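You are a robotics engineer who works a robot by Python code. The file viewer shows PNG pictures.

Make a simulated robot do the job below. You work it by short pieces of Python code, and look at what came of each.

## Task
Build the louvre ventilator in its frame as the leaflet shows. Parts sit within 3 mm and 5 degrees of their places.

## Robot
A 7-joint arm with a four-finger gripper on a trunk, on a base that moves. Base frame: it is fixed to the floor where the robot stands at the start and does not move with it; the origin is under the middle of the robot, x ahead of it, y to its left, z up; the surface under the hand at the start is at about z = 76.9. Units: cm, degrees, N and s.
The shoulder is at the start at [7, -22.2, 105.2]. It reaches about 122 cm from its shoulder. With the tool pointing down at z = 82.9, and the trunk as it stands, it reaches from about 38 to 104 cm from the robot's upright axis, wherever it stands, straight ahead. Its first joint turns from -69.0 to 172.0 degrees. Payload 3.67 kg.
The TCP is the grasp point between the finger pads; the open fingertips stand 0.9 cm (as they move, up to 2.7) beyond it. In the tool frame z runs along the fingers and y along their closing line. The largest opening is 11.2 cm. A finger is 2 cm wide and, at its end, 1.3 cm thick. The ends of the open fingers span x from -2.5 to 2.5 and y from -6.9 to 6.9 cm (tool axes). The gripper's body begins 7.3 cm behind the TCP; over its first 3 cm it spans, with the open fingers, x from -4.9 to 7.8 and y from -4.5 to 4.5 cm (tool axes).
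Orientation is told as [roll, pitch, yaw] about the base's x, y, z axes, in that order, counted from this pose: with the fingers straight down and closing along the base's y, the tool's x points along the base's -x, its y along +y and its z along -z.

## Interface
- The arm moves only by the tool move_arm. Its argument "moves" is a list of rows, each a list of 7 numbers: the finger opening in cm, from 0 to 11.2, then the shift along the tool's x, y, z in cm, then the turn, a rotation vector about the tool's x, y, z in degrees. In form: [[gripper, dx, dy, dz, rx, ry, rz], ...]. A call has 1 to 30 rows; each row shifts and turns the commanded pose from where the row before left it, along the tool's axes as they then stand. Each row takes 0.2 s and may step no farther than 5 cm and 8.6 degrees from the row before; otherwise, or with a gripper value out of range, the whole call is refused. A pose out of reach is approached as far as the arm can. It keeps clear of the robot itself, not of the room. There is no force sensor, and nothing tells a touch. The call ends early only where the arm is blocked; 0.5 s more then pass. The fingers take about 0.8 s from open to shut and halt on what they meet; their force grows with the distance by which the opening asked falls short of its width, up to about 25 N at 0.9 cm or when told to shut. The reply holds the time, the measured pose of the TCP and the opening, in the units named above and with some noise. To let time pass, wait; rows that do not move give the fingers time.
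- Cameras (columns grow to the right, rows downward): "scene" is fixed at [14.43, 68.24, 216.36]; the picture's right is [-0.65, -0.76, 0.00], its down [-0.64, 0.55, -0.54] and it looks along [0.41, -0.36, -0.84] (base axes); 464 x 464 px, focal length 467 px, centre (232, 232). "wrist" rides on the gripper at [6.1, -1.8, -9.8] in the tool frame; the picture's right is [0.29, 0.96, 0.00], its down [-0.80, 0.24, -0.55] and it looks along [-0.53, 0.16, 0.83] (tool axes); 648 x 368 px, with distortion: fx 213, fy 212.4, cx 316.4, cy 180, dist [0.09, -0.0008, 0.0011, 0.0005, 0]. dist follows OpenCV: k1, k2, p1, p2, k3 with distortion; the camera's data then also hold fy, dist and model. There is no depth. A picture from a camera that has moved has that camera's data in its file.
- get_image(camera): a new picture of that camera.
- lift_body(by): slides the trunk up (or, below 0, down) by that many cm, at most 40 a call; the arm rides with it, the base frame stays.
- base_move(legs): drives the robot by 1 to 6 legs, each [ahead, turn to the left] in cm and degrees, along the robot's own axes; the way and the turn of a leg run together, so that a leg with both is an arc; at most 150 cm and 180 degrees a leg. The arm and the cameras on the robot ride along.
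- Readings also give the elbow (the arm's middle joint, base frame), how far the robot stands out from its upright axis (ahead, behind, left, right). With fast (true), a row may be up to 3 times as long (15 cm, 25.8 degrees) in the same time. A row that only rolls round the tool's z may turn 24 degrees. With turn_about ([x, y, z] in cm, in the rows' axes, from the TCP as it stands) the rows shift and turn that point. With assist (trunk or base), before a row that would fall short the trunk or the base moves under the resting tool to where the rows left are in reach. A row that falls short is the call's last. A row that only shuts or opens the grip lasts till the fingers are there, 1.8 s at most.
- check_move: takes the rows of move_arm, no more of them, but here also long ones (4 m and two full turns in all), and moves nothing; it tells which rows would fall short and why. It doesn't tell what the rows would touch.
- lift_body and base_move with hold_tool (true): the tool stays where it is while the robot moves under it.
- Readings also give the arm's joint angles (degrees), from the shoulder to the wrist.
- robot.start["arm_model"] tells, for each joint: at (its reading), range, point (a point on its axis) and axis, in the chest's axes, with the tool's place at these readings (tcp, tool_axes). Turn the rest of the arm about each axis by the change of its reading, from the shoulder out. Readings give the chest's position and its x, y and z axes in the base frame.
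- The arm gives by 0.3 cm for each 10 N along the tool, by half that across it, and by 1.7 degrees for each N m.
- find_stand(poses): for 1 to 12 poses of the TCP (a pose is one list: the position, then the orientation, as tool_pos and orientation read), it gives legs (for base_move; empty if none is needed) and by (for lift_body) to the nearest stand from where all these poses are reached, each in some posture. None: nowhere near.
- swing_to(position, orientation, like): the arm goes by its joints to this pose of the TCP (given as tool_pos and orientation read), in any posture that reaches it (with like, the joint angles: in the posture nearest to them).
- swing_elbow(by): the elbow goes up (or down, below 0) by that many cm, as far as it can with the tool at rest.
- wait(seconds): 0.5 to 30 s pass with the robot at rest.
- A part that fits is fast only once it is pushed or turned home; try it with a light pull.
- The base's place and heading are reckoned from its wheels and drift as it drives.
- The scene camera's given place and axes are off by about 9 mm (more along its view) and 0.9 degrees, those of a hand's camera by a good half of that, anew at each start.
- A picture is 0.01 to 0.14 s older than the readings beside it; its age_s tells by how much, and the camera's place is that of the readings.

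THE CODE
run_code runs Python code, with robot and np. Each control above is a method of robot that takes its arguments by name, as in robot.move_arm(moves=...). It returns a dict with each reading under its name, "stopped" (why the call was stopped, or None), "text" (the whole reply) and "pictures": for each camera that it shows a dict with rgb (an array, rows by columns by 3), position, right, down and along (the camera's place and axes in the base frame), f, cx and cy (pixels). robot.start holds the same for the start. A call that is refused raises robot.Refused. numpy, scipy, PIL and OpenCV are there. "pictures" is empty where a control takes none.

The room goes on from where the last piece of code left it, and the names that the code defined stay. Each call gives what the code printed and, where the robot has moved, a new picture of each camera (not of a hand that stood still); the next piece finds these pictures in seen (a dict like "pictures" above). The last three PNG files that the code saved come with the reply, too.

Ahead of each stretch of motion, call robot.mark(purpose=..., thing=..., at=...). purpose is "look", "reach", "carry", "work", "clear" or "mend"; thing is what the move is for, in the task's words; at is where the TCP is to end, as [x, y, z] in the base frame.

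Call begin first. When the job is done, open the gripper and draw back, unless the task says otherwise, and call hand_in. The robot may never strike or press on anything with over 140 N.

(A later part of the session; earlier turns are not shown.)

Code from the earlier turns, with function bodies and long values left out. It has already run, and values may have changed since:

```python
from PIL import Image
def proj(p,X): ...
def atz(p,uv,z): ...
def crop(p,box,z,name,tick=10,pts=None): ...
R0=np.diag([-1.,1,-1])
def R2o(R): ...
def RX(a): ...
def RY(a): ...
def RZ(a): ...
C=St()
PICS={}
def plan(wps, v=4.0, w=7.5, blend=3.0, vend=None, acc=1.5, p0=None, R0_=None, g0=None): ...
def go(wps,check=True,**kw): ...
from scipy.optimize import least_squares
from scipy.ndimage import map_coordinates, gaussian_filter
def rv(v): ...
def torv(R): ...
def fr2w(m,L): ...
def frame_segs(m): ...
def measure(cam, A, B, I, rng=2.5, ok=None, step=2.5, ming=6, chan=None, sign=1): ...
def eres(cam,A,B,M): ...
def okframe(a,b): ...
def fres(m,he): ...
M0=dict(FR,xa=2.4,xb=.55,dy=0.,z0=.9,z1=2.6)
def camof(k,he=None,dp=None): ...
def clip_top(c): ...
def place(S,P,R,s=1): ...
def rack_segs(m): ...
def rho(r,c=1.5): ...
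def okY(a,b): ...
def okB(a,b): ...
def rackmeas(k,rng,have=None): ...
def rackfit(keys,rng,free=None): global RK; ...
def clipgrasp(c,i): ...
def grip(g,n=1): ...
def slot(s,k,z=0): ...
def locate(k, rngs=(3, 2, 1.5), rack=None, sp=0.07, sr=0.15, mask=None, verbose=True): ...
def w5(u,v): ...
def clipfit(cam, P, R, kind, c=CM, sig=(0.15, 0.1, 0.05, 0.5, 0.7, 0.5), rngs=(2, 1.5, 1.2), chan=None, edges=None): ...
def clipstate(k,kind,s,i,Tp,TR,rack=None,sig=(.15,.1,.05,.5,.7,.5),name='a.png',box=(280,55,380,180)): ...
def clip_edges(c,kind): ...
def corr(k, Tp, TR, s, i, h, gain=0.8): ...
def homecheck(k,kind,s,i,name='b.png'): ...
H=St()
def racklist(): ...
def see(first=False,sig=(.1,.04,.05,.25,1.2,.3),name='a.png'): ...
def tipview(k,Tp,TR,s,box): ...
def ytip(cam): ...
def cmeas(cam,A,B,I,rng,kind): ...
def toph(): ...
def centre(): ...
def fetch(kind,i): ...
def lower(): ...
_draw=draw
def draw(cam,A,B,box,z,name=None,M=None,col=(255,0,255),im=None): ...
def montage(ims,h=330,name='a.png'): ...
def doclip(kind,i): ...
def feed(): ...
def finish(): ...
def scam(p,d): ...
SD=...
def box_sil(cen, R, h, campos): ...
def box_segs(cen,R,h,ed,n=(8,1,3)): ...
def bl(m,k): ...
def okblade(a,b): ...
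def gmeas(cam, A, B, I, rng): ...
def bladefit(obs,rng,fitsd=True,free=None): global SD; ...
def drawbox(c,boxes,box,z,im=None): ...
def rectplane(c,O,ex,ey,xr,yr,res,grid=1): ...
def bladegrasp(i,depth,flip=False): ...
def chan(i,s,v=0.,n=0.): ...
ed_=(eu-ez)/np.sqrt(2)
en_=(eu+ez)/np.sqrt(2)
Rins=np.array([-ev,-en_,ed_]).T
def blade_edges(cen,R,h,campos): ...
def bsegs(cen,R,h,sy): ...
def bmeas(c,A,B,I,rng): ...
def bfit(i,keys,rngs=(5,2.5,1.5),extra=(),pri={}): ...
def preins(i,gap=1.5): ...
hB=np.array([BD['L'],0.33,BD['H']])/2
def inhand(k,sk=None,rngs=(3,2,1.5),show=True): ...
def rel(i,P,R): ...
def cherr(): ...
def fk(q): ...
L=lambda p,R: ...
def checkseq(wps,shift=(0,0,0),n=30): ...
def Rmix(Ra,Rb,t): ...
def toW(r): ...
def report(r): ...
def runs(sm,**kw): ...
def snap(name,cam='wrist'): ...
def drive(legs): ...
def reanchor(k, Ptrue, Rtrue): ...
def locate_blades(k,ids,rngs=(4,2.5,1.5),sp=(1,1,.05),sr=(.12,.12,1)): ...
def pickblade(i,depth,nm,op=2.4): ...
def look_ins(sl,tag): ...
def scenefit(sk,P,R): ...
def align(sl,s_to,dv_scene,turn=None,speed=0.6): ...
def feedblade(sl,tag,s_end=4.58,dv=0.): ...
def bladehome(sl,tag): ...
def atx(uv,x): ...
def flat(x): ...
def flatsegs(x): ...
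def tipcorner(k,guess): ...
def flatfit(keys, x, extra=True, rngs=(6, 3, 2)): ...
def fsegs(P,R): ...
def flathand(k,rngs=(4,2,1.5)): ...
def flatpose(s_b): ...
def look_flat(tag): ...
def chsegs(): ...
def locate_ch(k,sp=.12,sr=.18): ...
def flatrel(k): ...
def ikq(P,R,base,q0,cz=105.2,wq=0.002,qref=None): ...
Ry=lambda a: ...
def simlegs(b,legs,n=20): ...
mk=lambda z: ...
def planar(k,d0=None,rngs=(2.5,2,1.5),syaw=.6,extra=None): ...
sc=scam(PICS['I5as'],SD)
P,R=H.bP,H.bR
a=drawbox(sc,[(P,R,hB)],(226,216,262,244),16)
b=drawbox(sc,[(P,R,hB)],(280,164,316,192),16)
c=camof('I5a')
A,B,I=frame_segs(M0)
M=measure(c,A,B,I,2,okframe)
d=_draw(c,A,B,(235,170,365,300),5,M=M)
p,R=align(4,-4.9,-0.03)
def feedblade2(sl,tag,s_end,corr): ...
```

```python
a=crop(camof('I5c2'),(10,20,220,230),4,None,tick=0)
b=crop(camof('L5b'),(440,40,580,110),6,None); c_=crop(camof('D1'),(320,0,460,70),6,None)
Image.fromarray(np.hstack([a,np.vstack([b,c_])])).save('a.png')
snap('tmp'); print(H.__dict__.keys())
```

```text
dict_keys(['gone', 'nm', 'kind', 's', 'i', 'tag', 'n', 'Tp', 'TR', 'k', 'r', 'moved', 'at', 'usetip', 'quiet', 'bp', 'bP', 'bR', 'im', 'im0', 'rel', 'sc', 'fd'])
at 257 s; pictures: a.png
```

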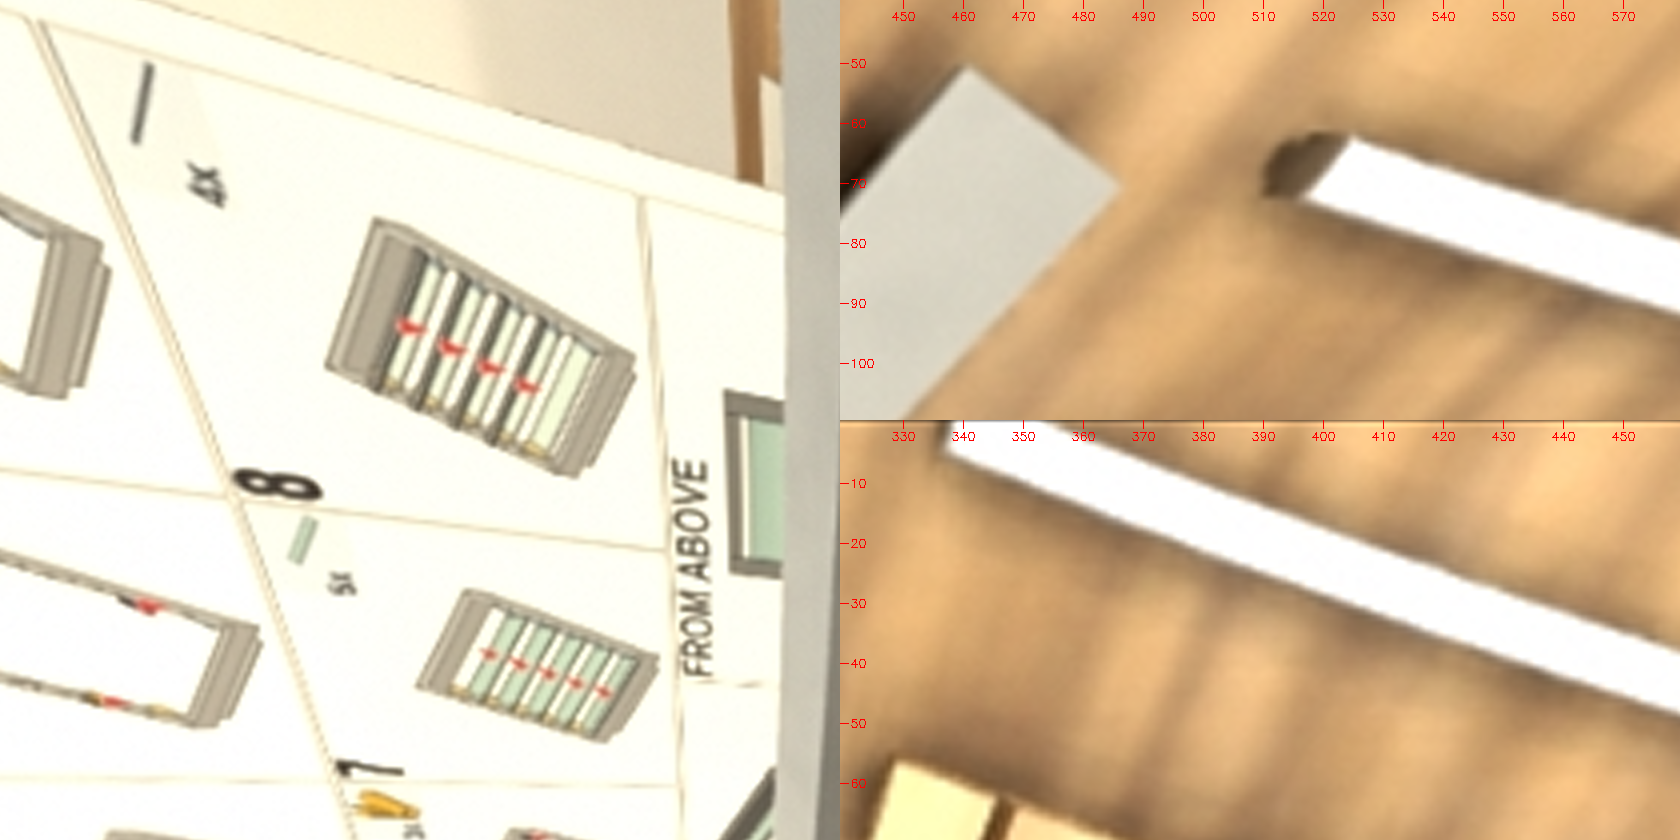

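```python
ZT=75.95
BR={'L':32.0,'w':0.9,'h':0.9}
def setbar(n,p0,p1):
    p0,p1=np.array(p0[:2]),np.array(p1[:2]); BR['x'+n],BR['y'+n]=(p0+p1)/2; d=p1-p0; BR['a'+n]=np.degrees(np.arctan2(d[1],d[0])); print(n,p0,p1,np.linalg.norm(d),BR['a'+n])
sc=scam(PICS['I5as'],SD); s1=scam(PICS['D1s'],SD)
zt=ZT+.9
setbar('a',atz(s1,(261.5,295),zt),atz(s1,(190.7,238),zt))
setbar('b',atz(s1,(242,334.5),zt),atz(s1,(153.3,289.5),zt))
setbar('c',atz(camof('D1'),(571,74.5),zt),atz(camof('L5b'),(521,67.5),zt))
setbar('d',atz(camof('L5b'),(276.5,158.5),zt),atz(camof('D1'),(167.5,239),zt))
def barbox(m,n): return np.array([m['x'+n],m['y'+n],ZT+m['h']/2]),RZ(m['a'+n]),np.array([m['L'],m['w'],m['h']])/2
def topsegs(cen,R,h,n=10):
    S=[]; xs=np.linspace(-h[0]+.3,h[0]-.3,n+1)
    for x0,x1 in zip(xs[:-1],xs[1:]):
        for sy in (1,-1): S.append(([x0,sy*h[1],h[2]],[x1,sy*h[1],h[2]],[0,-sy,0]))
    for e in (1,-1): S.append(([e*h[0],-h[1]*.6,h[2]],[e*h[0],h[1]*.6,h[2]],[-e,0,0]))
    return place(np.array(S,float),cen,R)
def cm(k): return scam(PICS[k],SD) if PICS[k]['rgb'].shape[0]==464 else camof(k)
def visible(n,keys,m=None):
    out=[]
    for k in keys:
        c=cm(k); A,B,I=topsegs(*barbox(BR,n)); M=measure(c,A,B,I,3,okbar,chan=[0,0,1],ming=8,step=3); 
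        if len(M)>25: out.append((k,len(M),int((M[:,0]>=20).sum()),round(float(np.linalg.norm(c['position']-barbox(BR,n)[0])))))
    return out
okbar=lambda a,b:a[2]>150 and abs(a[0]-a[2])<40 and abs(a[0]-a[1])<16
allk=[k for k in PICS if k not in('tmp',) and PICS[k]['rgb'].shape[0]!=464]
for n in 'abcd': print(n,visible(n,allk))
```

```text
a [56.6 19.3] [88.61 23.66] 32.306008950514396 7.766005500850565
b [50.58 32.89] [80.73 45.07] 32.51310187566549 21.993691172939172
c [ 68.99 -61.49] [101.14 -56.74] 32.49600166208534 8.395280704025947
d [121.03 -35.63] [116.87  -3.36] 32.54578221689131 97.34070268280085
a [('W0', 27, 1, 50), ('W1', 66, 0, 35), ('W3', 120, 0, 33), ('W6', 50, 2, 30), ('W7', 32, 1, 36), ('W8', 34, 1, 35), ('W9', 39, 1, 34), ('W10', 34, 1, 32), ('W11', 43, 1, 32), ('B1a', 70, 2, 31), ('Y2a', 50, 2, 25), ('Y2_1', 66, 1, 33), ('Y2_2', 66, 1, 32), ('Y2_3', 63, 1, 32), ('Y2_4', 69, 1, 31), ('Y2_5', 79, 2, 28), ('Y2z', 85, 2, 28), ('B2a', 77, 0, 25), ('Y3a', 59, 0, 20), ('Y3_1', 98, 0, 30), ('Y3_2', 95, 0, 29), ('Y3_3', 98, 0, 29), ('Y3_4', 94, 0, 26), ('Y3z', 93, 0, 26), ('B3a', 104, 1, 21), ('Y4a', 51, 0, 19), ('Y4_1', 97, 0, 29), ('Y4_2', 95, 0, 28), ('Y4_3', 94, 0, 28), ('Y4_4', 92, 0, 24), ('Y4z', 92, 0, 24), ('B4a', 31, 0, 19), ('Y5_1', 100, 0, 29), ('Y5_2', 99, 0, 29), ('Y5_3', 99, 0, 28), ('Y5_4', 100, 0, 25), ('Y5z', 95, 0, 25), ('P1', 58, 1, 53)]
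b [('W0', 73, 0, 60), ('W1', 72, 1, 44), ('W3', 117, 0, 38), ('W4', 42, 1, 34), ('W5', 32, 0, 31), ('W6', 51, 0, 31), ('W7', 76, 0, 43), ('W8', 70, 0, 42), ('W9', 66, 0, 41), ('W10', 58, 0, 39), ('W11', 59, 0, 39), ('B1a', 34, 2, 29), ('Y2a', 117, 0, 26), ('Y2_1', 124, 2, 41), ('Y2_2', 120, 3, 40), ('Y2_3', 118, 2, 40), ('Y2_4', 116, 3, 39), ('Y2_5', 94, 0, 37), ('Y2z', 94, 1, 37), ('B2a', 91, 0, 24), ('Y3a', 55, 0, 24), ('Y3_1', 156, 1, 39), ('Y3_2', 157, 1, 39), ('Y3_3', 157, 0, 38), ('Y3_4', 105, 0, 36), ('Y3z', 104, 0, 36), ('B3a', 99, 0, 22), ('Y4_1', 130, 0, 39), ('Y4_2', 132, 0, 39), ('Y4_3', 126, 0, 38), ('Y4_4', 98, 0, 36), ('Y4z', 100, 1, 36), ('Y5_1', 92, 1, 40), ('Y5_2', 89, 1, 40), ('Y5_3', 82, 1, 39), ('Y5_4', 51, 1, 37), ('Y5z', 53, 1, 37), ('P1', 77, 1, 43), ('L1g', 132, 1, 26), ('L2b', 130, 0, 38), ('L2g', 48, 1, 29), ('D0', 57, 0, 58)]
c [('D1', 140, 2, 39), ('L5b', 80, 2, 47)]
d [('W4', 30, 0, 85), ('W7', 67, 0, 77), ('W8', 62, 0, 76), ('W9', 51, 0, 76), ('Y2_1', 81, 0, 72), ('Y2_2', 88, 0, 71), ('Y2_3', 87, 0, 71), ('Y2_4', 86, 0, 71), ('Y2_5', 58, 0, 70), ('Y2z', 63, 0, 70), ('Y3_1', 67, 1, 67), ('Y3_2', 70, 1, 67), ('Y3_3', 77, 1, 66), ('Y3_4', 80, 1, 65), ('Y3z', 77, 1, 65), ('Y4_1', 66, 0, 62), ('Y4_2', 51, 0, 62), ('Y4_3', 57, 0, 62), ('Y4_4', 53, 0, 60), ('Y4z', 60, 0, 60), ('Y5_1', 51, 0, 58), ('Y5_2', 70, 1, 58), ('Y5_3', 61, 0, 58), ('Y5_4', 46, 0, 56), ('Y5z', 35, 0, 56), ('B5_1', 30, 1, 46), ('B5_2', 26, 0, 46), ('B5_3', 29, 1, 46), ('L5b', 75, 2, 42)]
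at 257 s; pictures: none, as the robot has not moved
```

```python
BR['L']=32.4
KB={'a':['W3','B1a','Y2a','Y2_5','B2a','Y3a','B3a','Y4a','Y4z','Y5z','P1'],'b':['W3','B1a','Y2a','Y2_2','B2a','Y3a','B3a','Y4z','P1','L1g','L2g'],'c':['D1','L5b'],'d':['D1','L5b','L5g','B5_1']}
def barfit(KB,free=('L','w','h'),rngs=(4,2.5,1.5),pri=.6):
    names=[p+n for n in KB for p in 'xya']+list(free); cams={k:cm(k) for n in KB for k in KB[n]}
    for rng in rngs:
        Ms={(n,k):measure(cams[k],*topsegs(*barbox(BR,n)),rng,okbar,chan=[0,0,1],ming=8,step=3) for n in KB for k in KB[n]}
        for M in Ms.values(): M[M[:,0]>=20,6]*=2
        x0=np.array([BR[n] for n in names])
        def f(x):
            m=dict(BR,**dict(zip(names,x))); S={n:topsegs(*barbox(m,n)) for n in KB}
            return np.concatenate([rho(eres(cams[k],*S[n][:2],M)/.6) for (n,k),M in Ms.items()]+[(x-x0)/pri])
        BR.update(zip(names,least_squares(f,x0,x_scale=.1).x))
    print({n:round(float(BR[n]),3) for n in names})
    for (n,k),M in Ms.items():
        A,B,_=topsegs(*barbox(BR,n)); r=eres(cams[k],A,B,M)/M[:,6]; j=M[:,0].astype(int); g=np.where(j<20,j%2,j-18)
        print('  ',n,k,[(int(t),int((g==t).sum()),round(float(np.median(r[g==t])),2)) for t in np.unique(g)])
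    return Ms
Ms=barfit(KB)
def showbar(n,k,z=None,pad=12):
    c=cm(k); A,B,_=topsegs(*barbox(BR,n)); u=proj(c,np.vstack([A,B])); Hh,W=c['rgb'].shape[:2]; lo=np.clip(u.min(0)-pad,0,[W,Hh]).astype(int); hi=np.clip(u.max(0)+pad,0,[W,Hh]).astype(int)
    return _draw(c,A,B,(*lo,*hi),z or 3)
montage([showbar('a','Y2a'),showbar('a','B3a'),showbar('b','L1g'),showbar('d','L5b')],700)
```

```text
{'xa': 72.903, 'ya': 21.356, 'aa': 7.288, 'xb': 65.765, 'yb': 38.805, 'ab': 21.631, 'xc': 85.077, 'yc': -59.008, 'ac': 8.174, 'xd': 118.935, 'yd': -19.403, 'ad': 97.159, 'L': 32.472, 'w': 0.89, 'h': 0.898}
   a W3 [(0, 58, -0.1), (1, 61, 0.12)]
   a B1a [(0, 31, -0.34), (1, 34, 0.27), (3, 2, 0.31)]
   a Y2a [(0, 18, -0.39), (1, 32, 0.01), (3, 2, -0.0)]
   a Y2_5 [(0, 36, -0.06), (1, 41, -0.01), (3, 2, -0.05)]
   a B2a [(0, 37, -0.26), (1, 39, -0.23)]
   a Y3a [(0, 19, -0.18), (1, 38, -0.09)]
   a B3a [(0, 54, -0.14), (1, 58, -0.01), (2, 1, 0.14)]
   a Y4a [(0, 28, -0.16), (1, 46, -0.02)]
   a Y4z [(0, 46, 0.19), (1, 45, -0.41)]
   a Y5z [(0, 48, 0.37), (1, 46, -0.47)]
   a P1 [(0, 12, -0.52), (1, 49, -0.19), (3, 2, -0.16)]
   b W3 [(0, 58, -0.09), (1, 60, 0.37)]
   b B1a [(0, 16, -0.08), (1, 17, -0.38), (3, 2, 0.39)]
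   b Y2a [(0, 59, -0.14), (1, 57, -0.17)]
   b Y2_2 [(0, 64, -0.23), (1, 55, 0.27), (2, 1, 0.03), (3, 2, -0.07)]
   b B2a [(0, 45, 0.07), (1, 45, -0.53)]
   b Y3a [(0, 67, -0.66), (1, 64, 0.48)]
   b B3a [(0, 48, 0.17), (1, 47, 0.04)]
   b Y4z [(0, 49, 0.72), (1, 52, -0.56), (2, 1, 0.03)]
   b P1 [(0, 38, 0.2), (1, 40, -0.16), (3, 1, -0.18)]
   b L1g [(0, 53, 0.92), (1, 46, -0.63), (2, 1, -0.0)]
   b L2g [(0, 60, -0.22), (1, 37, 0.88), (2, 1, 0.63)]
   c D1 [(0, 73, 0.19), (1, 67, 0.14), (3, 2, -0.21)]
   c L5b [(0, 41, 0.09), (1, 38, 0.17), (2, 2, -0.15)]
   d D1 [(0, 14, 0.28), (1, 11, 0.27)]
   d L5b [(0, 38, 0.02), (1, 31, 0.28), (2, 1, 0.9), (3, 1, -0.08)]
   d L5g []
   d B5_1 [(0, 16, 0.54), (1, 12, 0.17), (2, 1, -0.69)]
at 257 s; pictures: a.png
```

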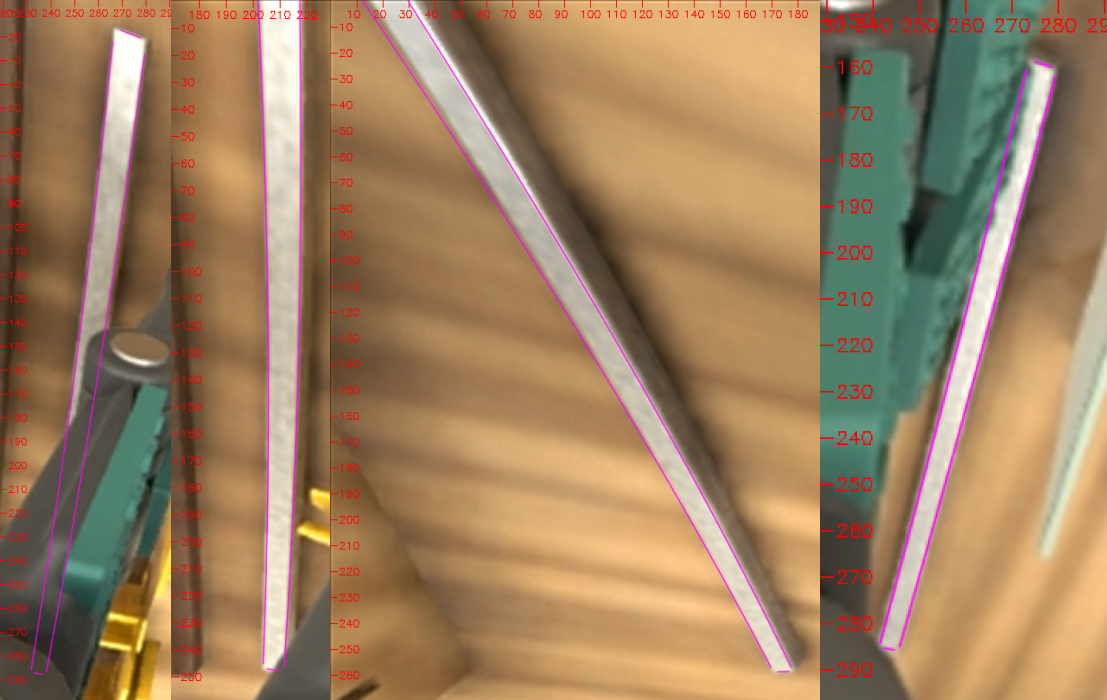

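```python
def notchviews(top=8):
    out=[]
    for k in allk:
        c=camof(k)
        for s in (1,-1):
            for j in range(4):
                X=fr2w(M0,[(j-1.5)*M0['pit'],s*15.6,0]); d=X-c['position']; r=np.linalg.norm(d)
                if d@c['along']<.5*r: continue
                u=proj(c,X)
                if 15<u[0]<630 and 15<u[1]<130 or (15<u[1]<300 and (u[0]<170 or u[0]>500)): out.append((r,k,s,j,u))
    return sorted(out,key=lambda t:t[0])
nv=notchviews(); ims=[]; seen_=set()
for r,k,s,j,u in nv:
    key=(k[:1],k[2:],s)
    if key in seen_: continue
    seen_.add(key); print(round(r,1),k,s,j,u.round()); u=u.astype(int); ims.append(crop(camof(k),(u[0]-24,u[1]-24,u[0]+24,u[1]+24),8,None))
    if len(ims)==12: break
Image.fromarray(np.vstack([np.hstack(ims[i:i+4]) for i in (0,4,8)])).save('a.png')
```

```text
12.5 B4z -1 2 [343.  87.]
12.5 Y2_5 1 0 [351.  91.]
12.5 B4_4 -1 2 [341.  87.]
12.6 B3_5 -1 1 [341.  87.]
12.6 Y2z 1 0 [351.  90.]
12.7 Y3_4 1 1 [351.  89.]
12.9 B2_7 -1 0 [341.  85.]
14.0 Y2a 1 0 [-62.  18.]
16.1 B5_3 -1 3 [336.  77.]
16.2 Y5_3 1 3 [345.  78.]
16.4 B2_6 -1 0 [335.  79.]
16.9 B3_2 -1 1 [334.  74.]
at 257 s; pictures: a.png
```

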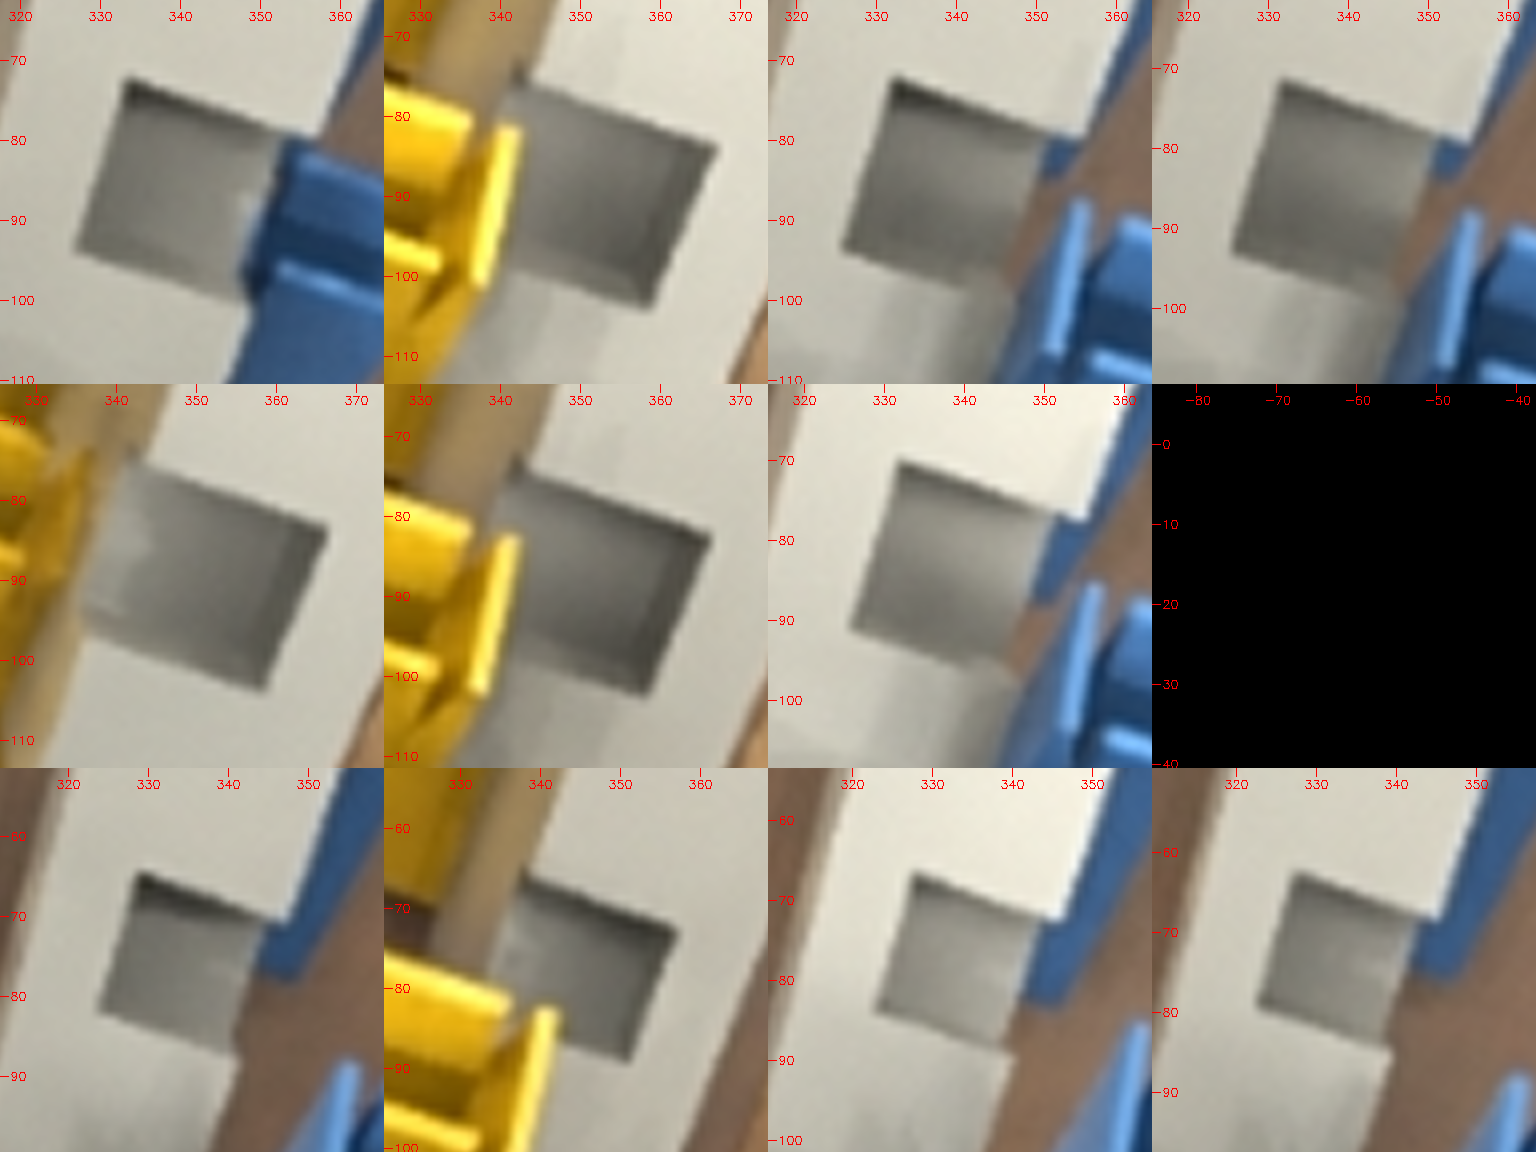

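```python
def notchsegs(s,j,dep):
    a=(j-1.5)*M0['pit']; S=[]
    for e in (1,-1): S+=[([a+e*.55,s*15,0],[a+e*.55,s*15,-dep]),([a+e*.55,s*15,0],[a+e*.55,s*16.3,0])]
    S+=[([a-.55,s*15,-dep],[a+.55,s*15,-dep]),([a-.55,s*16.3,0],[a+.55,s*16.3,0]),([a-.55,s*16.3,-dep],[a+.55,s*16.3,-dep])]
    S=np.array(S,float); return fr2w(M0,S[:,0]),fr2w(M0,S[:,1])
ims=[];ims2=[]
for k,s,j in [('I5a',1,3),('B4_1',1,3),('Fi',1,3),('Fi',1,2)]:
    if k=='Fi': locate(k,rngs=(3,2,1.5),sp=.15,sr=.2)
    c=camof(k); A,B=notchsegs(s,j,1.0); u=proj(c,(A+B).mean(0)/2).astype(int); bx=(u[0]-20,u[1]-20,u[0]+20,u[1]+20)
    ims.append(_draw(c,A,B,bx,10)); ims2.append(crop(c,bx,10,None))
Image.fromarray(np.vstack([np.hstack(ims),np.hstack(ims2)])).save('a.png')
```

```text
Fi n 149 0 res 0.06 hand-cmd (uvz) [-0.19  0.05 -0.04] rot [-0.06  0.04 -0.14]
Fi n 151 0 res 0.05 hand-cmd (uvz) [-0.19  0.06 -0.05] rot [-0.06  0.05 -0.14]
at 257 s; pictures: a.png
```

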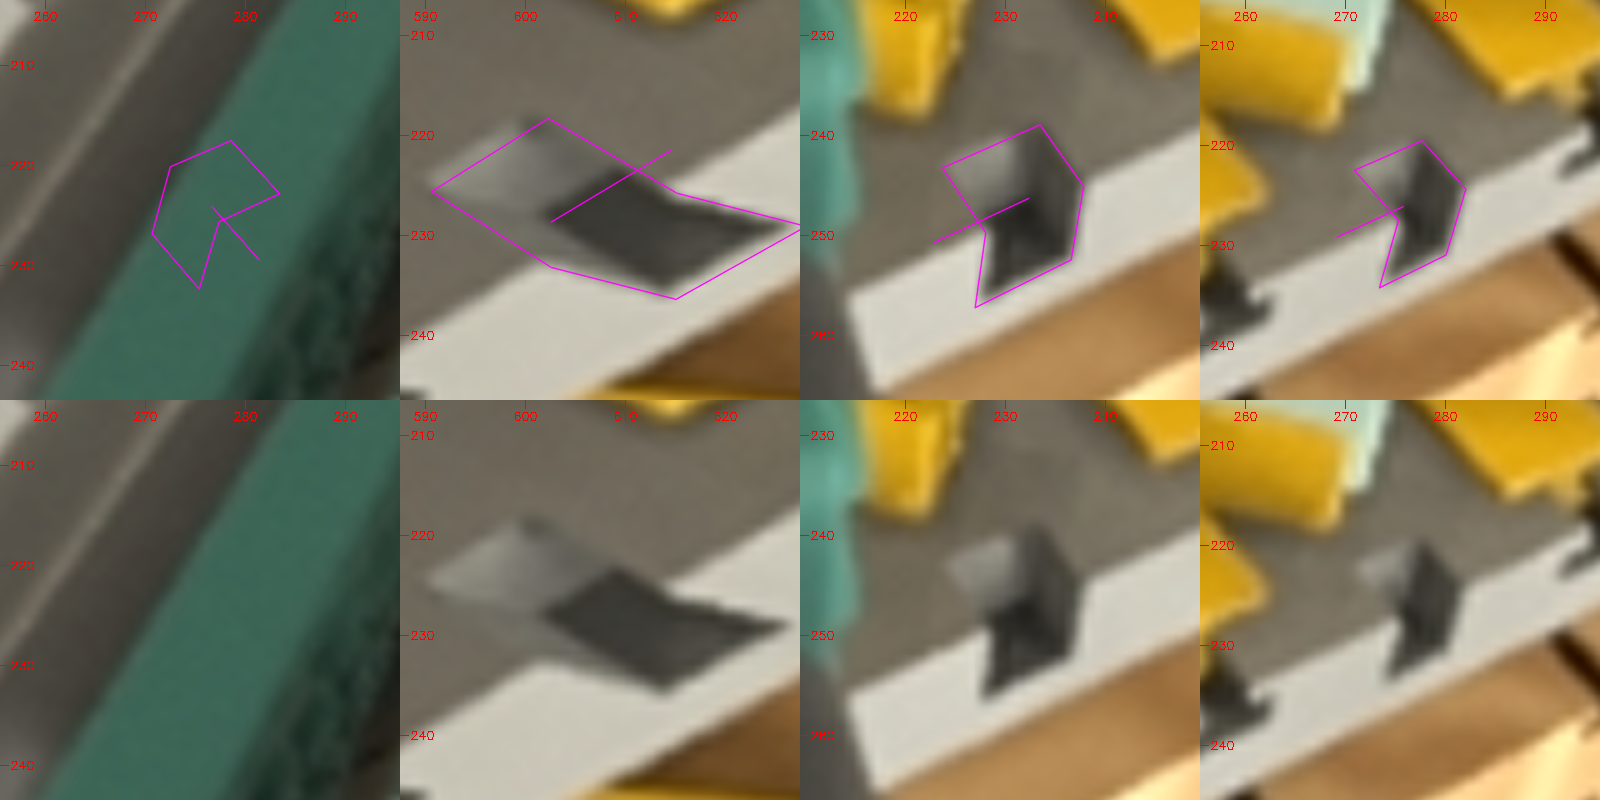

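```python
def bargrasp(n,dz=0.2,flip=False):
    cen,Rb,h=barbox(BR,n); return np.array([cen[0],cen[1],ZT+2.7+dz]),RZ(BR['a'+n]+(180 if flip else 0))@R0
pg,Rg=bargrasp('d',0.28)
p1=C.p-4.2*ed_
robot.mark(purpose='clear',thing='fifth blade',at=[float(x) for x in p1])
grip(1.8)
wps=[(p1,None,1.8,1.5),(p1+[0,-1.5,5],Rmix(Rins,Rg,.25),2.5,3.0)]
go(wps,blend=1.5,vend=2.5)
robot.mark(purpose='reach',thing='first bar',at=[float(x) for x in pg])
wps=[(np.array([97,-19,96.]),Rg,3.2,4.0),(pg+[-2.5,-.4,9],Rg,3.2,3.5),(pg+[0,0,4],Rg,3.2,1.6)]
go(wps,blend=5,vend=0.5)
snap('Rd0'); snap('Rd0s','scene')
im=scenefit('Rd0s',chan(4,0),Rins@R0)
barfit({'d':['Rd0']},free=(),rngs=(5,2.5,1.5),pri=.3)
montage([im,showbar('d','Rd0')],600)
```

```text
t 258.0 pos [81.01, -0.83, 84.15] o [-45.8, 0.2, 96.71] g 1.8 | err [-0.06  0.05 -0.07] [-0.2  -0.05  0.13] | q [139.9, -2.0, 29.7, 127.4, -125.9, -46.5, 57.6] chest z 105.23 
t 259.6 pos [77.98, -2.72, 92.21] o [-33.7, 0.0, 96.61] g 2.48 | err [-0.14  0.    0.02] [ 0.04  0.05 -0.11] | q [152.5, 1.4, 30.0, 128.0, -95.6, -31.6, 29.5] chest z 105.3 
t 263.6 pos [118.82, -19.38, 82.67] o [0.1, -0.1, 97.21] g 3.12 | err [-0.12  0.02 -0.26] [0.09 0.11 0.05] | q [109.8, 21.6, 37.9, 53.3, -46.0, -69.9, -66.8] chest z 105.05 
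  scene: shift along, up, in-plane turn [ 0.94  0.15 -0.08] 85
{'xd': 118.9, 'yd': -19.357, 'ad': 97.035}
   d Rd0 [(0, 70, -0.24), (1, 41, -0.67), (2, 1, -0.0)]
at 264 s; pictures: scene, wrist, a.png
```

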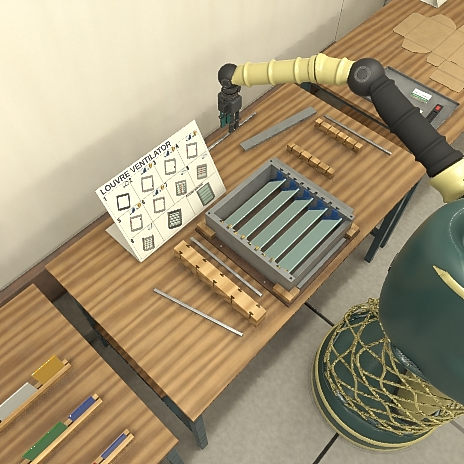

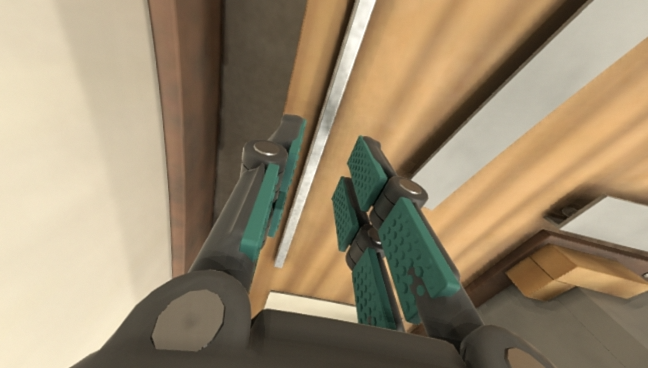

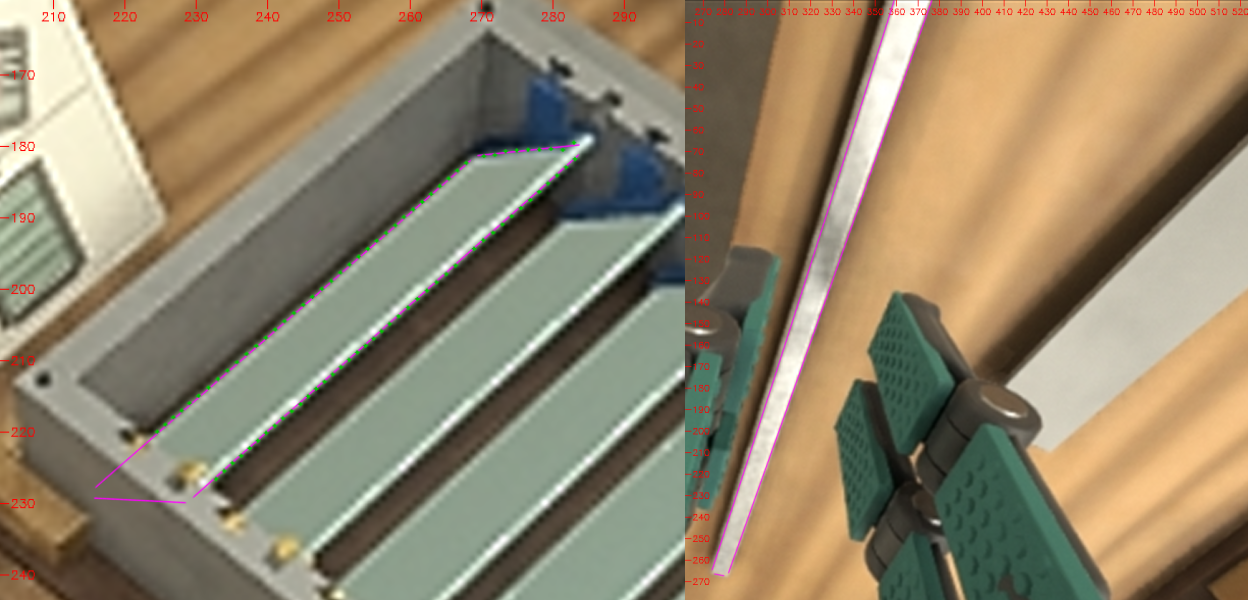

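```python
pg,Rg=bargrasp('d',0.36)
go([(pg,Rg,2.4,1.2)],vend=0.3)
snap('Rd1'); r=grip(0.0); snap('Rd2')
c=camof('Rd2'); cen,Rb,h=barbox(BR,'d'); print('bar centre in hand',c['R'].T@(cen-c['P']))
montage([showbar('d','Rd1',pad=40),showbar('d','Rd2',pad=40)],700)
```

```text
t 265.2 pos [118.76, -19.43, 78.96] o [0.2, -0.2, 97.21] g 2.46 | err [-0.14 -0.07 -0.05] [0.17 0.22 0.18] | q [107.6, 21.3, 37.2, 53.0, -45.8, -67.6, -67.0] chest z 105.04 
t 265.8 pos [118.77, -19.33, 78.97] o [0.1, -0.2, 97.21] g 0.99 | err [-0.13  0.03 -0.04] [0.19 0.12 0.18] | q [107.6, 21.3, 37.2, 53.1, -45.8, -67.6, -66.9] chest z 105.04 
bar centre in hand [ 0.04 -0.07  2.55]
at 266 s; pictures: scene, wrist, a.png
```

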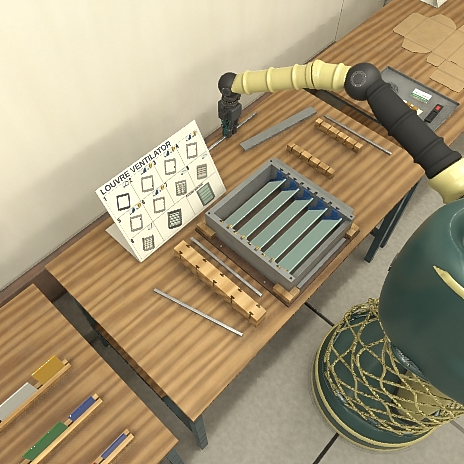

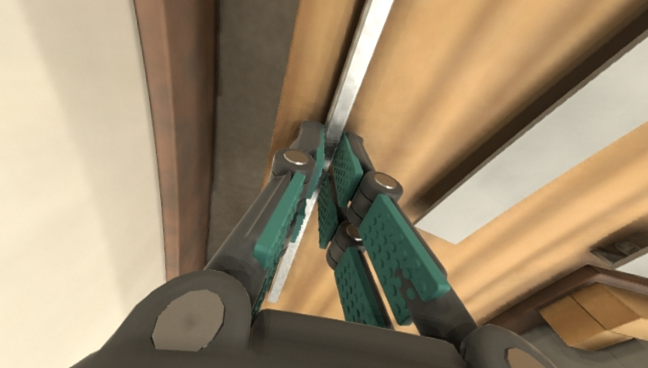

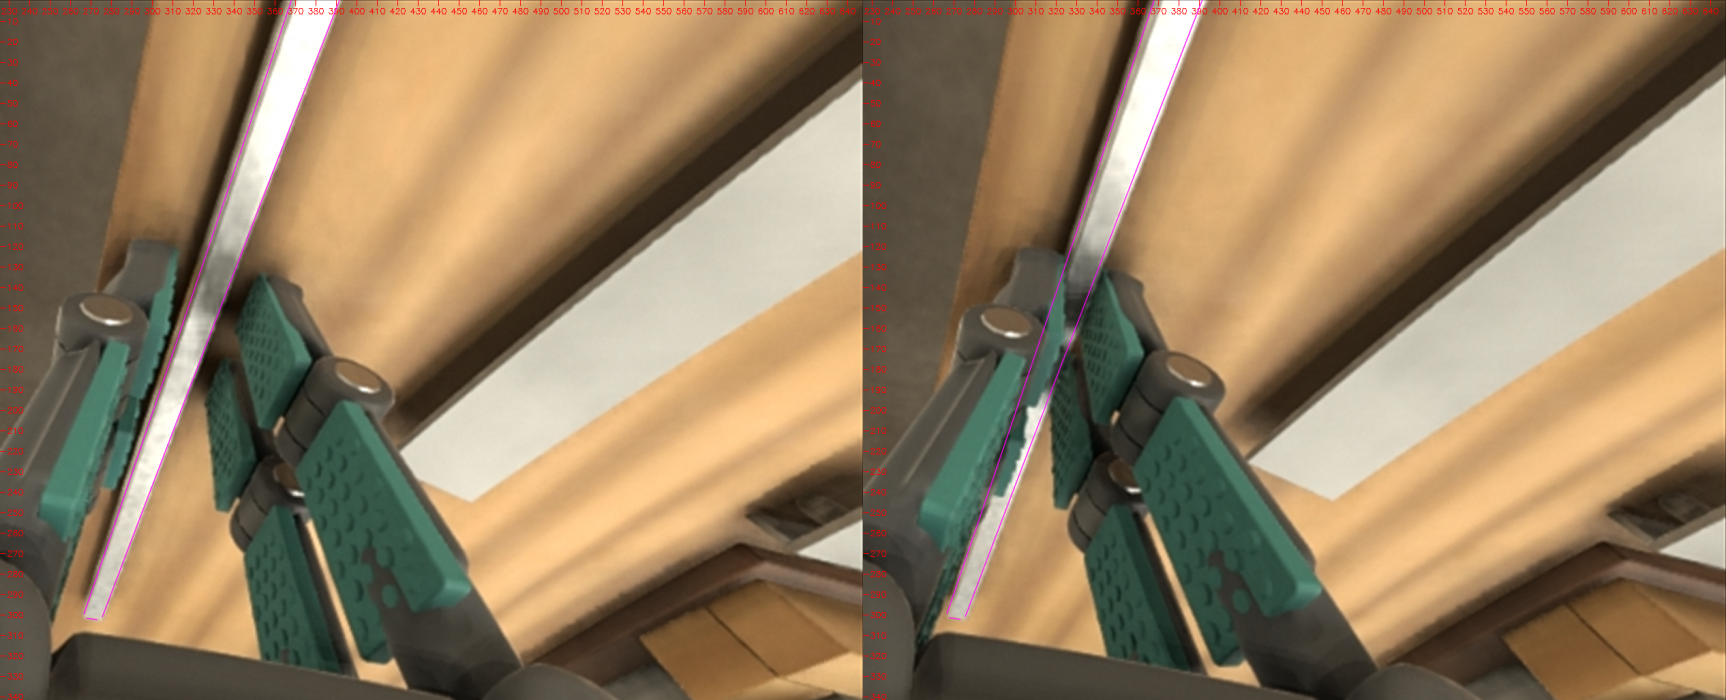

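```python
BR['L']=32.42; hBar=np.array([BR['L'],.9,.9])/2
def barin(k,prior=None,sig=(.12,.04,.06,.3,.12,.25),rngs=(3,2,1.5)):
    c=camof(k); d=np.zeros(6) if prior is None else prior.copy(); d0=d.copy(); sig=np.array(sig)
    pose=lambda d:(c['P']+c['R']@(H.bp+d[:3]),c['R']@rv(d[3:])@R0)
    for rng in rngs:
        A,B,I=topsegs(*pose(d),hBar,16); M=measure(c,A,B,I,rng,None,chan=[0,0,1],ming=5,step=2.5); j=M[:,0].astype(int)
        keep=(M[:,3]<112)|((j<32)&(j%2==1)&(M[:,3]>205))|((j<32)&(j%2==0)&(M[:,3]>283))|(j==32); M=M[keep]; M[M[:,0]>=32,6]*=2
        d=least_squares(lambda d:np.r_[rho(eres(c,*topsegs(*pose(d),hBar,16)[:2],M)/.5),(d-d0)/sig],d,x_scale=.1).x
    P,R=pose(d); A,B,_=topsegs(P,R,hBar,16); r=eres(c,A,B,M)/M[:,6]; j=M[:,0].astype(int); g=np.where(j<32,j%2+2*(M[:,3]>150),4)
    print('  bar in hand',H.bp+d[:3],d[3:],[(int(t),int((g==t).sum()),round(float(np.median(r[g==t])),2)) for t in np.unique(g)])
    H.bd=d; H.im=_draw(c,A,B,(245,265,305,315),10,M=M); return P,R
H.bp=np.array([0.04,0,2.55]); P,R=barin('Rd2'); bd0=H.bd.copy(); im0=H.im
FR=RZ(6.5+M0['fyaw'])
def barpose(j,b,z,tilt,da=0,dyaw=0):
    # hand pose that puts the bottom edge of the bar's left end at (notch j, b, z), left end low by tilt
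    Rb=FR@RZ(90+dyaw)@RY(tilt); E=fr2w(M0,[(j-1.5)*M0['pit']+da,b,z]); Pb=E-Rb@[hBar[0],0,-hBar[2]]
    R=Rb@R0.T@rv(H.bd[3:]).T; return Pb-R@(H.bp+H.bd[:3]),R
def barrel(j,P,R):
    o=[FR.T@(P+R@[e*hBar[0],0,-hBar[2]]-fr2w(M0,[(j-1.5)*M0['pit'],0,0])) for e in (1,-1)]; print('  bar ends bottom (a,b,z): left',o[0],'right',o[1]); return np.array(o)
ph,Rh=barpose(3,15.85,0.6,1.6); print(ph,R2o(Rh))
robot.mark(purpose='carry',thing='first bar',at=[float(x) for x in barpose(3,16.2,-1,0)[0]])
wps=[(C.p+[0,0,6],None,0,2.0),(np.array([108,-21,91.]),None,0,4.0),(np.array([94,-20,94.]),None,0,4.0),(ph+[0,0,3.5],Rh,0,3.5),(ph,Rh,0,1.2)]
sm=plan(wps,blend=4)
for p,R,g in sm: print(np.round(p,1),'left end',np.round(p+R@[-16.2,0,3],1))
Image.fromarray(im0).save('a.png')
```

```text
bar in hand [-0.03  0.07  2.62] [ 0.16 -0.07  0.07] [(0, 27, -0.92), (1, 26, -1.06), (2, 7, -0.3), (3, 31, -0.14), (4, 2, 0.04)]
[81.24 -1.27 90.21] [ 0.16  1.67 96.65]
[118.9 -19.4  80.6] left end [116.9  -3.3  77.6]
[118.9 -19.4  82.5] left end [116.9  -3.3  79.5]
[118.5 -19.4  84.2] left end [116.5  -3.3  81.2]
[117.3 -19.6  85.8] left end [115.3  -3.5  82.8]
[114.3 -20.1  87.5] left end [112.3  -4.   84.5]
[110.9 -20.6  89.4] left end [109.   -4.5  86.4]
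[107.5 -20.8  90.9] left end [105.5  -4.7  87.9]
[103.8 -20.7  91.9] left end [101.8  -4.6  88.9]
[100.  -20.4  92.7] left end [98.1 -4.4 89.7]
[ 96.4 -20.   93.5] left end [94.4 -4.  90.5]
[ 93.5 -18.6  93.9] left end [91.5 -2.5 90.9]
[ 91.4 -16.2  93.9] left end [89.4 -0.1 90.8]
[ 89.5 -13.4  93.9] left end [87.6  2.6 90.7]
[ 87.6 -10.6  93.9] left end [85.7  5.4 90.6]
[85.7 -7.9 93.8] left end [83.8  8.2 90.5]
[83.8 -5.1 93.8] left end [81.9 10.9 90.4]
[82.1 -2.6 93.7] left end [80.2 13.4 90.3]
[81.4 -1.6 93.2] left end [79.6 14.4 89.7]
[81.3 -1.3 92.4] left end [79.4 14.7 88.9]
[81.2 -1.3 91.2] left end [79.4 14.7 87.8]
[81.2 -1.3 90.2] left end [79.4 14.7 86.7]
at 266 s; pictures: a.png
```

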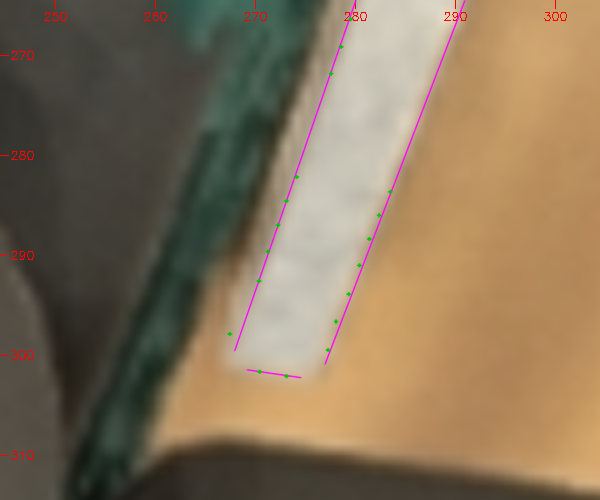

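```python
c=camof('Rd2'); P,R=c['P']+c['R']@(H.bp+H.bd[:3]),c['R']@rv(H.bd[3:])@R0
ys=np.arange(-.8,.81,.04)
def prof(c,P,R,xs,ys,z):
    o=[]
    for x in xs:
        u=proj(c,P+(R@np.array([x+0*ys,ys,z+0*ys])).T); o.append([map_coordinates(c['rgb'][...,ch].astype(float),[u[:,1],u[:,0]],order=1) for ch in range(3)])
    return np.mean(o,0)
pr=prof(c,P,R,np.linspace(-8,-5,12),ys,.45)
for y,v in zip(ys,pr.T): print('%.2f'%y,np.round(v).astype(int),end=' | ')
print(R.T@(c['position']-P))
a=crop(c,(335,10,395,70),10,None); b=crop(camof('L1g'),(40,40,100,100),10,None); d=crop(camof('L5b'),(505,55,535,85),20,None)
Image.fromarray(np.hstack([a,b,d])).save('a.png')
```

```text
-0.80 [38 26 14] | -0.76 [36 24 12] | -0.72 [39 28 15] | -0.68 [62 50 36] | -0.64 [94 81 64] | -0.60 [117 103  84] | -0.56 [143 130 108] | -0.52 [158 146 124] | -0.48 [158 148 128] | -0.44 [161 153 135] | -0.40 [192 186 171] | -0.36 [224 221 208] | -0.32 [231 229 217] | -0.28 [231 229 218] | -0.24 [231 230 219] | -0.20 [253 252 241] | -0.16 [253 252 243] | -0.12 [253 253 244] | -0.08 [254 253 245] | -0.04 [254 253 247] | 0.00 [254 254 248] | 0.04 [254 254 248] | 0.08 [255 254 249] | 0.12 [255 255 250] | 0.16 [255 254 250] | 0.20 [255 254 251] | 0.24 [255 254 251] | 0.28 [255 255 252] | 0.32 [255 255 251] | 0.36 [253 250 242] | 0.40 [217 204 185] | 0.44 [173 150 123] | 0.48 [156 125  92] | 0.52 [158 122  85] | 0.56 [161 124  85] | 0.60 [163 125  86] | 0.64 [165 127  87] | 0.68 [166 128  87] | 0.72 [168 130  88] | 0.76 [171 133  90] | 0.80 [174 136  92] | [-6.31 -2.2  11.99]
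at 266 s; pictures: a.png
```

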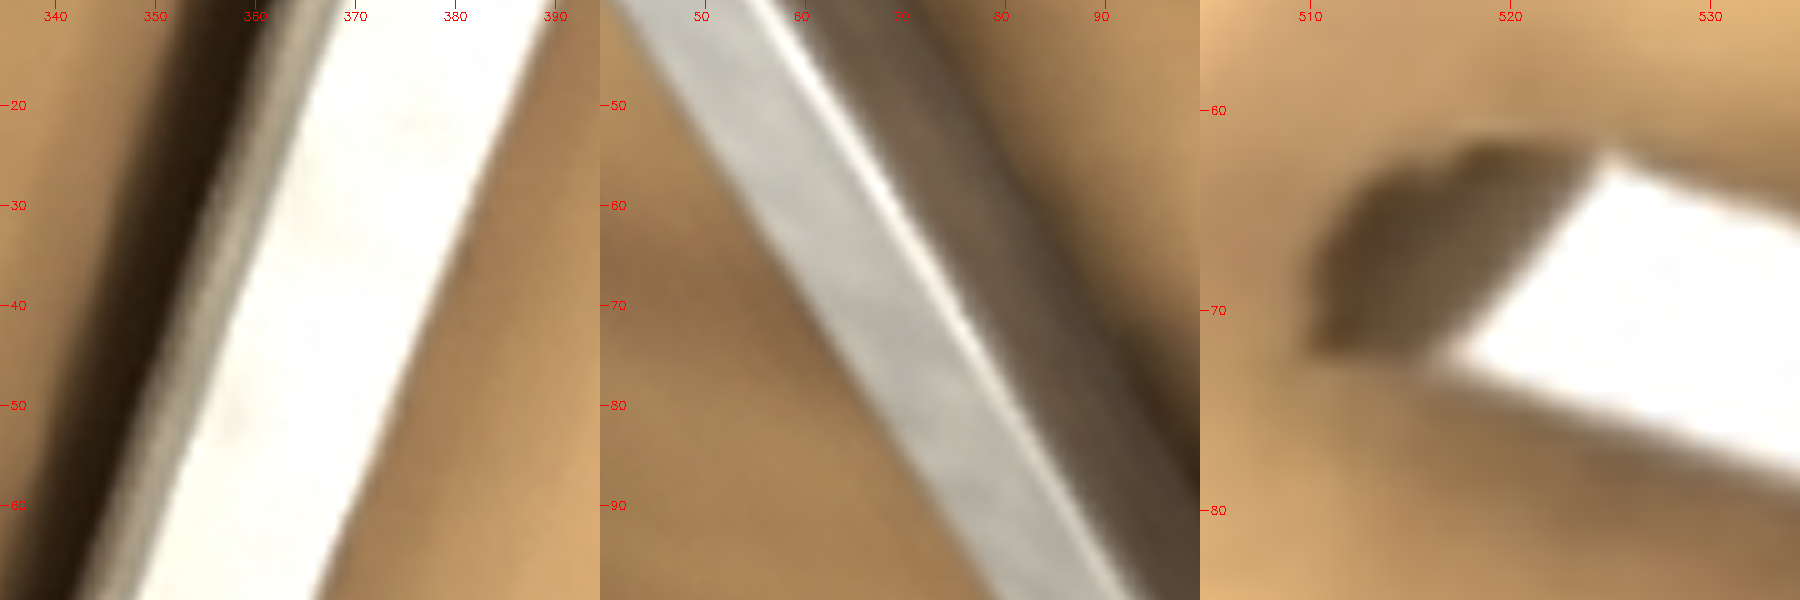

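```python
hBar=np.array([16.235,.5,.5]); hTop=np.array([16.235,.41,.5])
def barin(k,prior=None,sig=(.12,.05,.06,.3,.12,.25),rngs=(3,2,1.5)):
    c=camof(k); d=np.zeros(6) if prior is None else prior.copy(); d0=d.copy(); sig=np.array(sig)
    pose=lambda d:(c['P']+c['R']@(H.bp+d[:3]),c['R']@rv(d[3:])@R0)
    for rng in rngs:
        A,B,I=topsegs(*pose(d),hTop,16); M=measure(c,A,B,I,rng,None,chan=[0,0,1],ming=5,step=2.5); j=M[:,0].astype(int)
        keep=(M[:,3]<112)|((j<32)&(j%2==1)&(M[:,3]>205))|((j<32)&(j%2==0)&(M[:,3]>283))|(j==32); M=M[keep]; M[M[:,0]>=32,6]*=2
        d=least_squares(lambda d:np.r_[rho(eres(c,*topsegs(*pose(d),hTop,16)[:2],M)/.5),(d-d0)/sig],d,x_scale=.1).x
    P,R=pose(d); A,B,_=topsegs(P,R,hTop,16); r=eres(c,A,B,M)/M[:,6]; j=M[:,0].astype(int); g=np.where(j<32,j%2+2*(M[:,3]>150),4)
    print('  bar in hand',H.bp+d[:3],d[3:],[(int(t),int((g==t).sum()),round(float(np.median(r[g==t])),2)) for t in np.unique(g)])
    H.bd=d; H.im=_draw(c,A,B,(245,262,305,315),10,M=M); return P,R
H.bp=np.array([0.04,0,2.55]); P,R=barin('Rd2'); H.bd0=H.bd.copy()
# reference point: the left end of the bar's near bottom edge. a is counted from the notch's near wall (+ = inside the notch)
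NW=0.535
def barpose(j,a,b,z,tilt,roll,dyaw=0):
    Rb=FR@RZ(90+dyaw)@RY(tilt)@RX(-roll); E=fr2w(M0,[(j-1.5)*M0['pit']-NW+a,b,z]); Pb=E-Rb@[hBar[0],hBar[1],-hBar[2]]
    R=Rb@R0.T@rv(H.bd[3:]).T; return Pb-R@(H.bp+H.bd[:3]),R
def barrel(j,P,R):
    o=np.array([FR.T@(P+R@[e*hBar[0],hBar[1],-hBar[2]]-fr2w(M0,[(j-1.5)*M0['pit']-NW,0,0])) for e in (1,-1)])
    print('  low edge (a,b,z): left',o[0],'right',o[1],'roll %.1f'%np.degrees(-np.arcsin(R[2,1]))); return o
ph,Rh=barpose(3,.28,15.9,0.55,1.6,12); print(ph,R2o(Rh),Rh[:,2]); barrel(3,ph+Rh@(H.bp+H.bd[:3]),Rh@rv(H.bd[3:])@R0)
wps=[(C.p+[0,0,6],None,0,2.0),(np.array([108,-21.5,91.]),None,0,4.0),(np.array([93,-21,94.]),None,0,4.0),(ph+[0,0,3.5],Rh,0,3.5),(ph,Rh,0,1.2)]
go(wps,blend=4,vend=0.3)
def barlook(j,k,**kw):
    snap(k); M=locate(k,sp=.15,sr=.2); P,R=barin(k,H.bd0,**kw); H.o=barrel(j,P,R); c=camof(k); A,B,I=frame_segs(M0)
    montage([_draw(c,A,B,(130,0,520,330),2,M=M),_draw(c,*notchsegs(1,j,1.0),(245,262,305,315),10,im=H.im,col=(0,0,255))],600); return P,R
P,R=barlook(3,'Rd3')
```

```text
bar in hand [0.1  0.05 2.59] [0.04 0.01 0.12] [(0, 26, -0.2), (1, 26, -0.28), (2, 7, 0.32), (3, 36, 0.09), (4, 1, -0.05)]
[80.79 -1.18 90.22] [-11.96   1.61  96.7 ] [ 0.21 -0.   -0.98]
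  low edge (a,b,z): left [ 0.28 15.9   0.55] right [  0.28 -16.56   1.46] roll 12.0
t 270.4 pos [80.63, -1.2, 90.18] o [-11.9, 1.3, 96.61] g 0.99 | err [-0.16 -0.02 -0.04] [ 0.3   0.09 -0.09] | q [141.5, 10.7, 35.4, 114.4, -59.1, -43.0, -12.0] chest z 105.19 
Rd3 n 99 0 res 0.04 hand-cmd (uvz) [-0.16 -0.02 -0.05] rot [ 0.18  0.12 -0.19]
  bar in hand [0.04 0.04 2.65] [ 0.11 -0.06  0.09] [(0, 26, -0.62), (1, 27, -0.59), (2, 7, 0.04), (3, 36, 0.1), (4, 1, 0.05)]
  low edge (a,b,z): left [ 0.18 15.95  0.52] right [  0.09 -16.51   1.28] roll 11.9
at 270 s; pictures: scene, wrist, a.png
```

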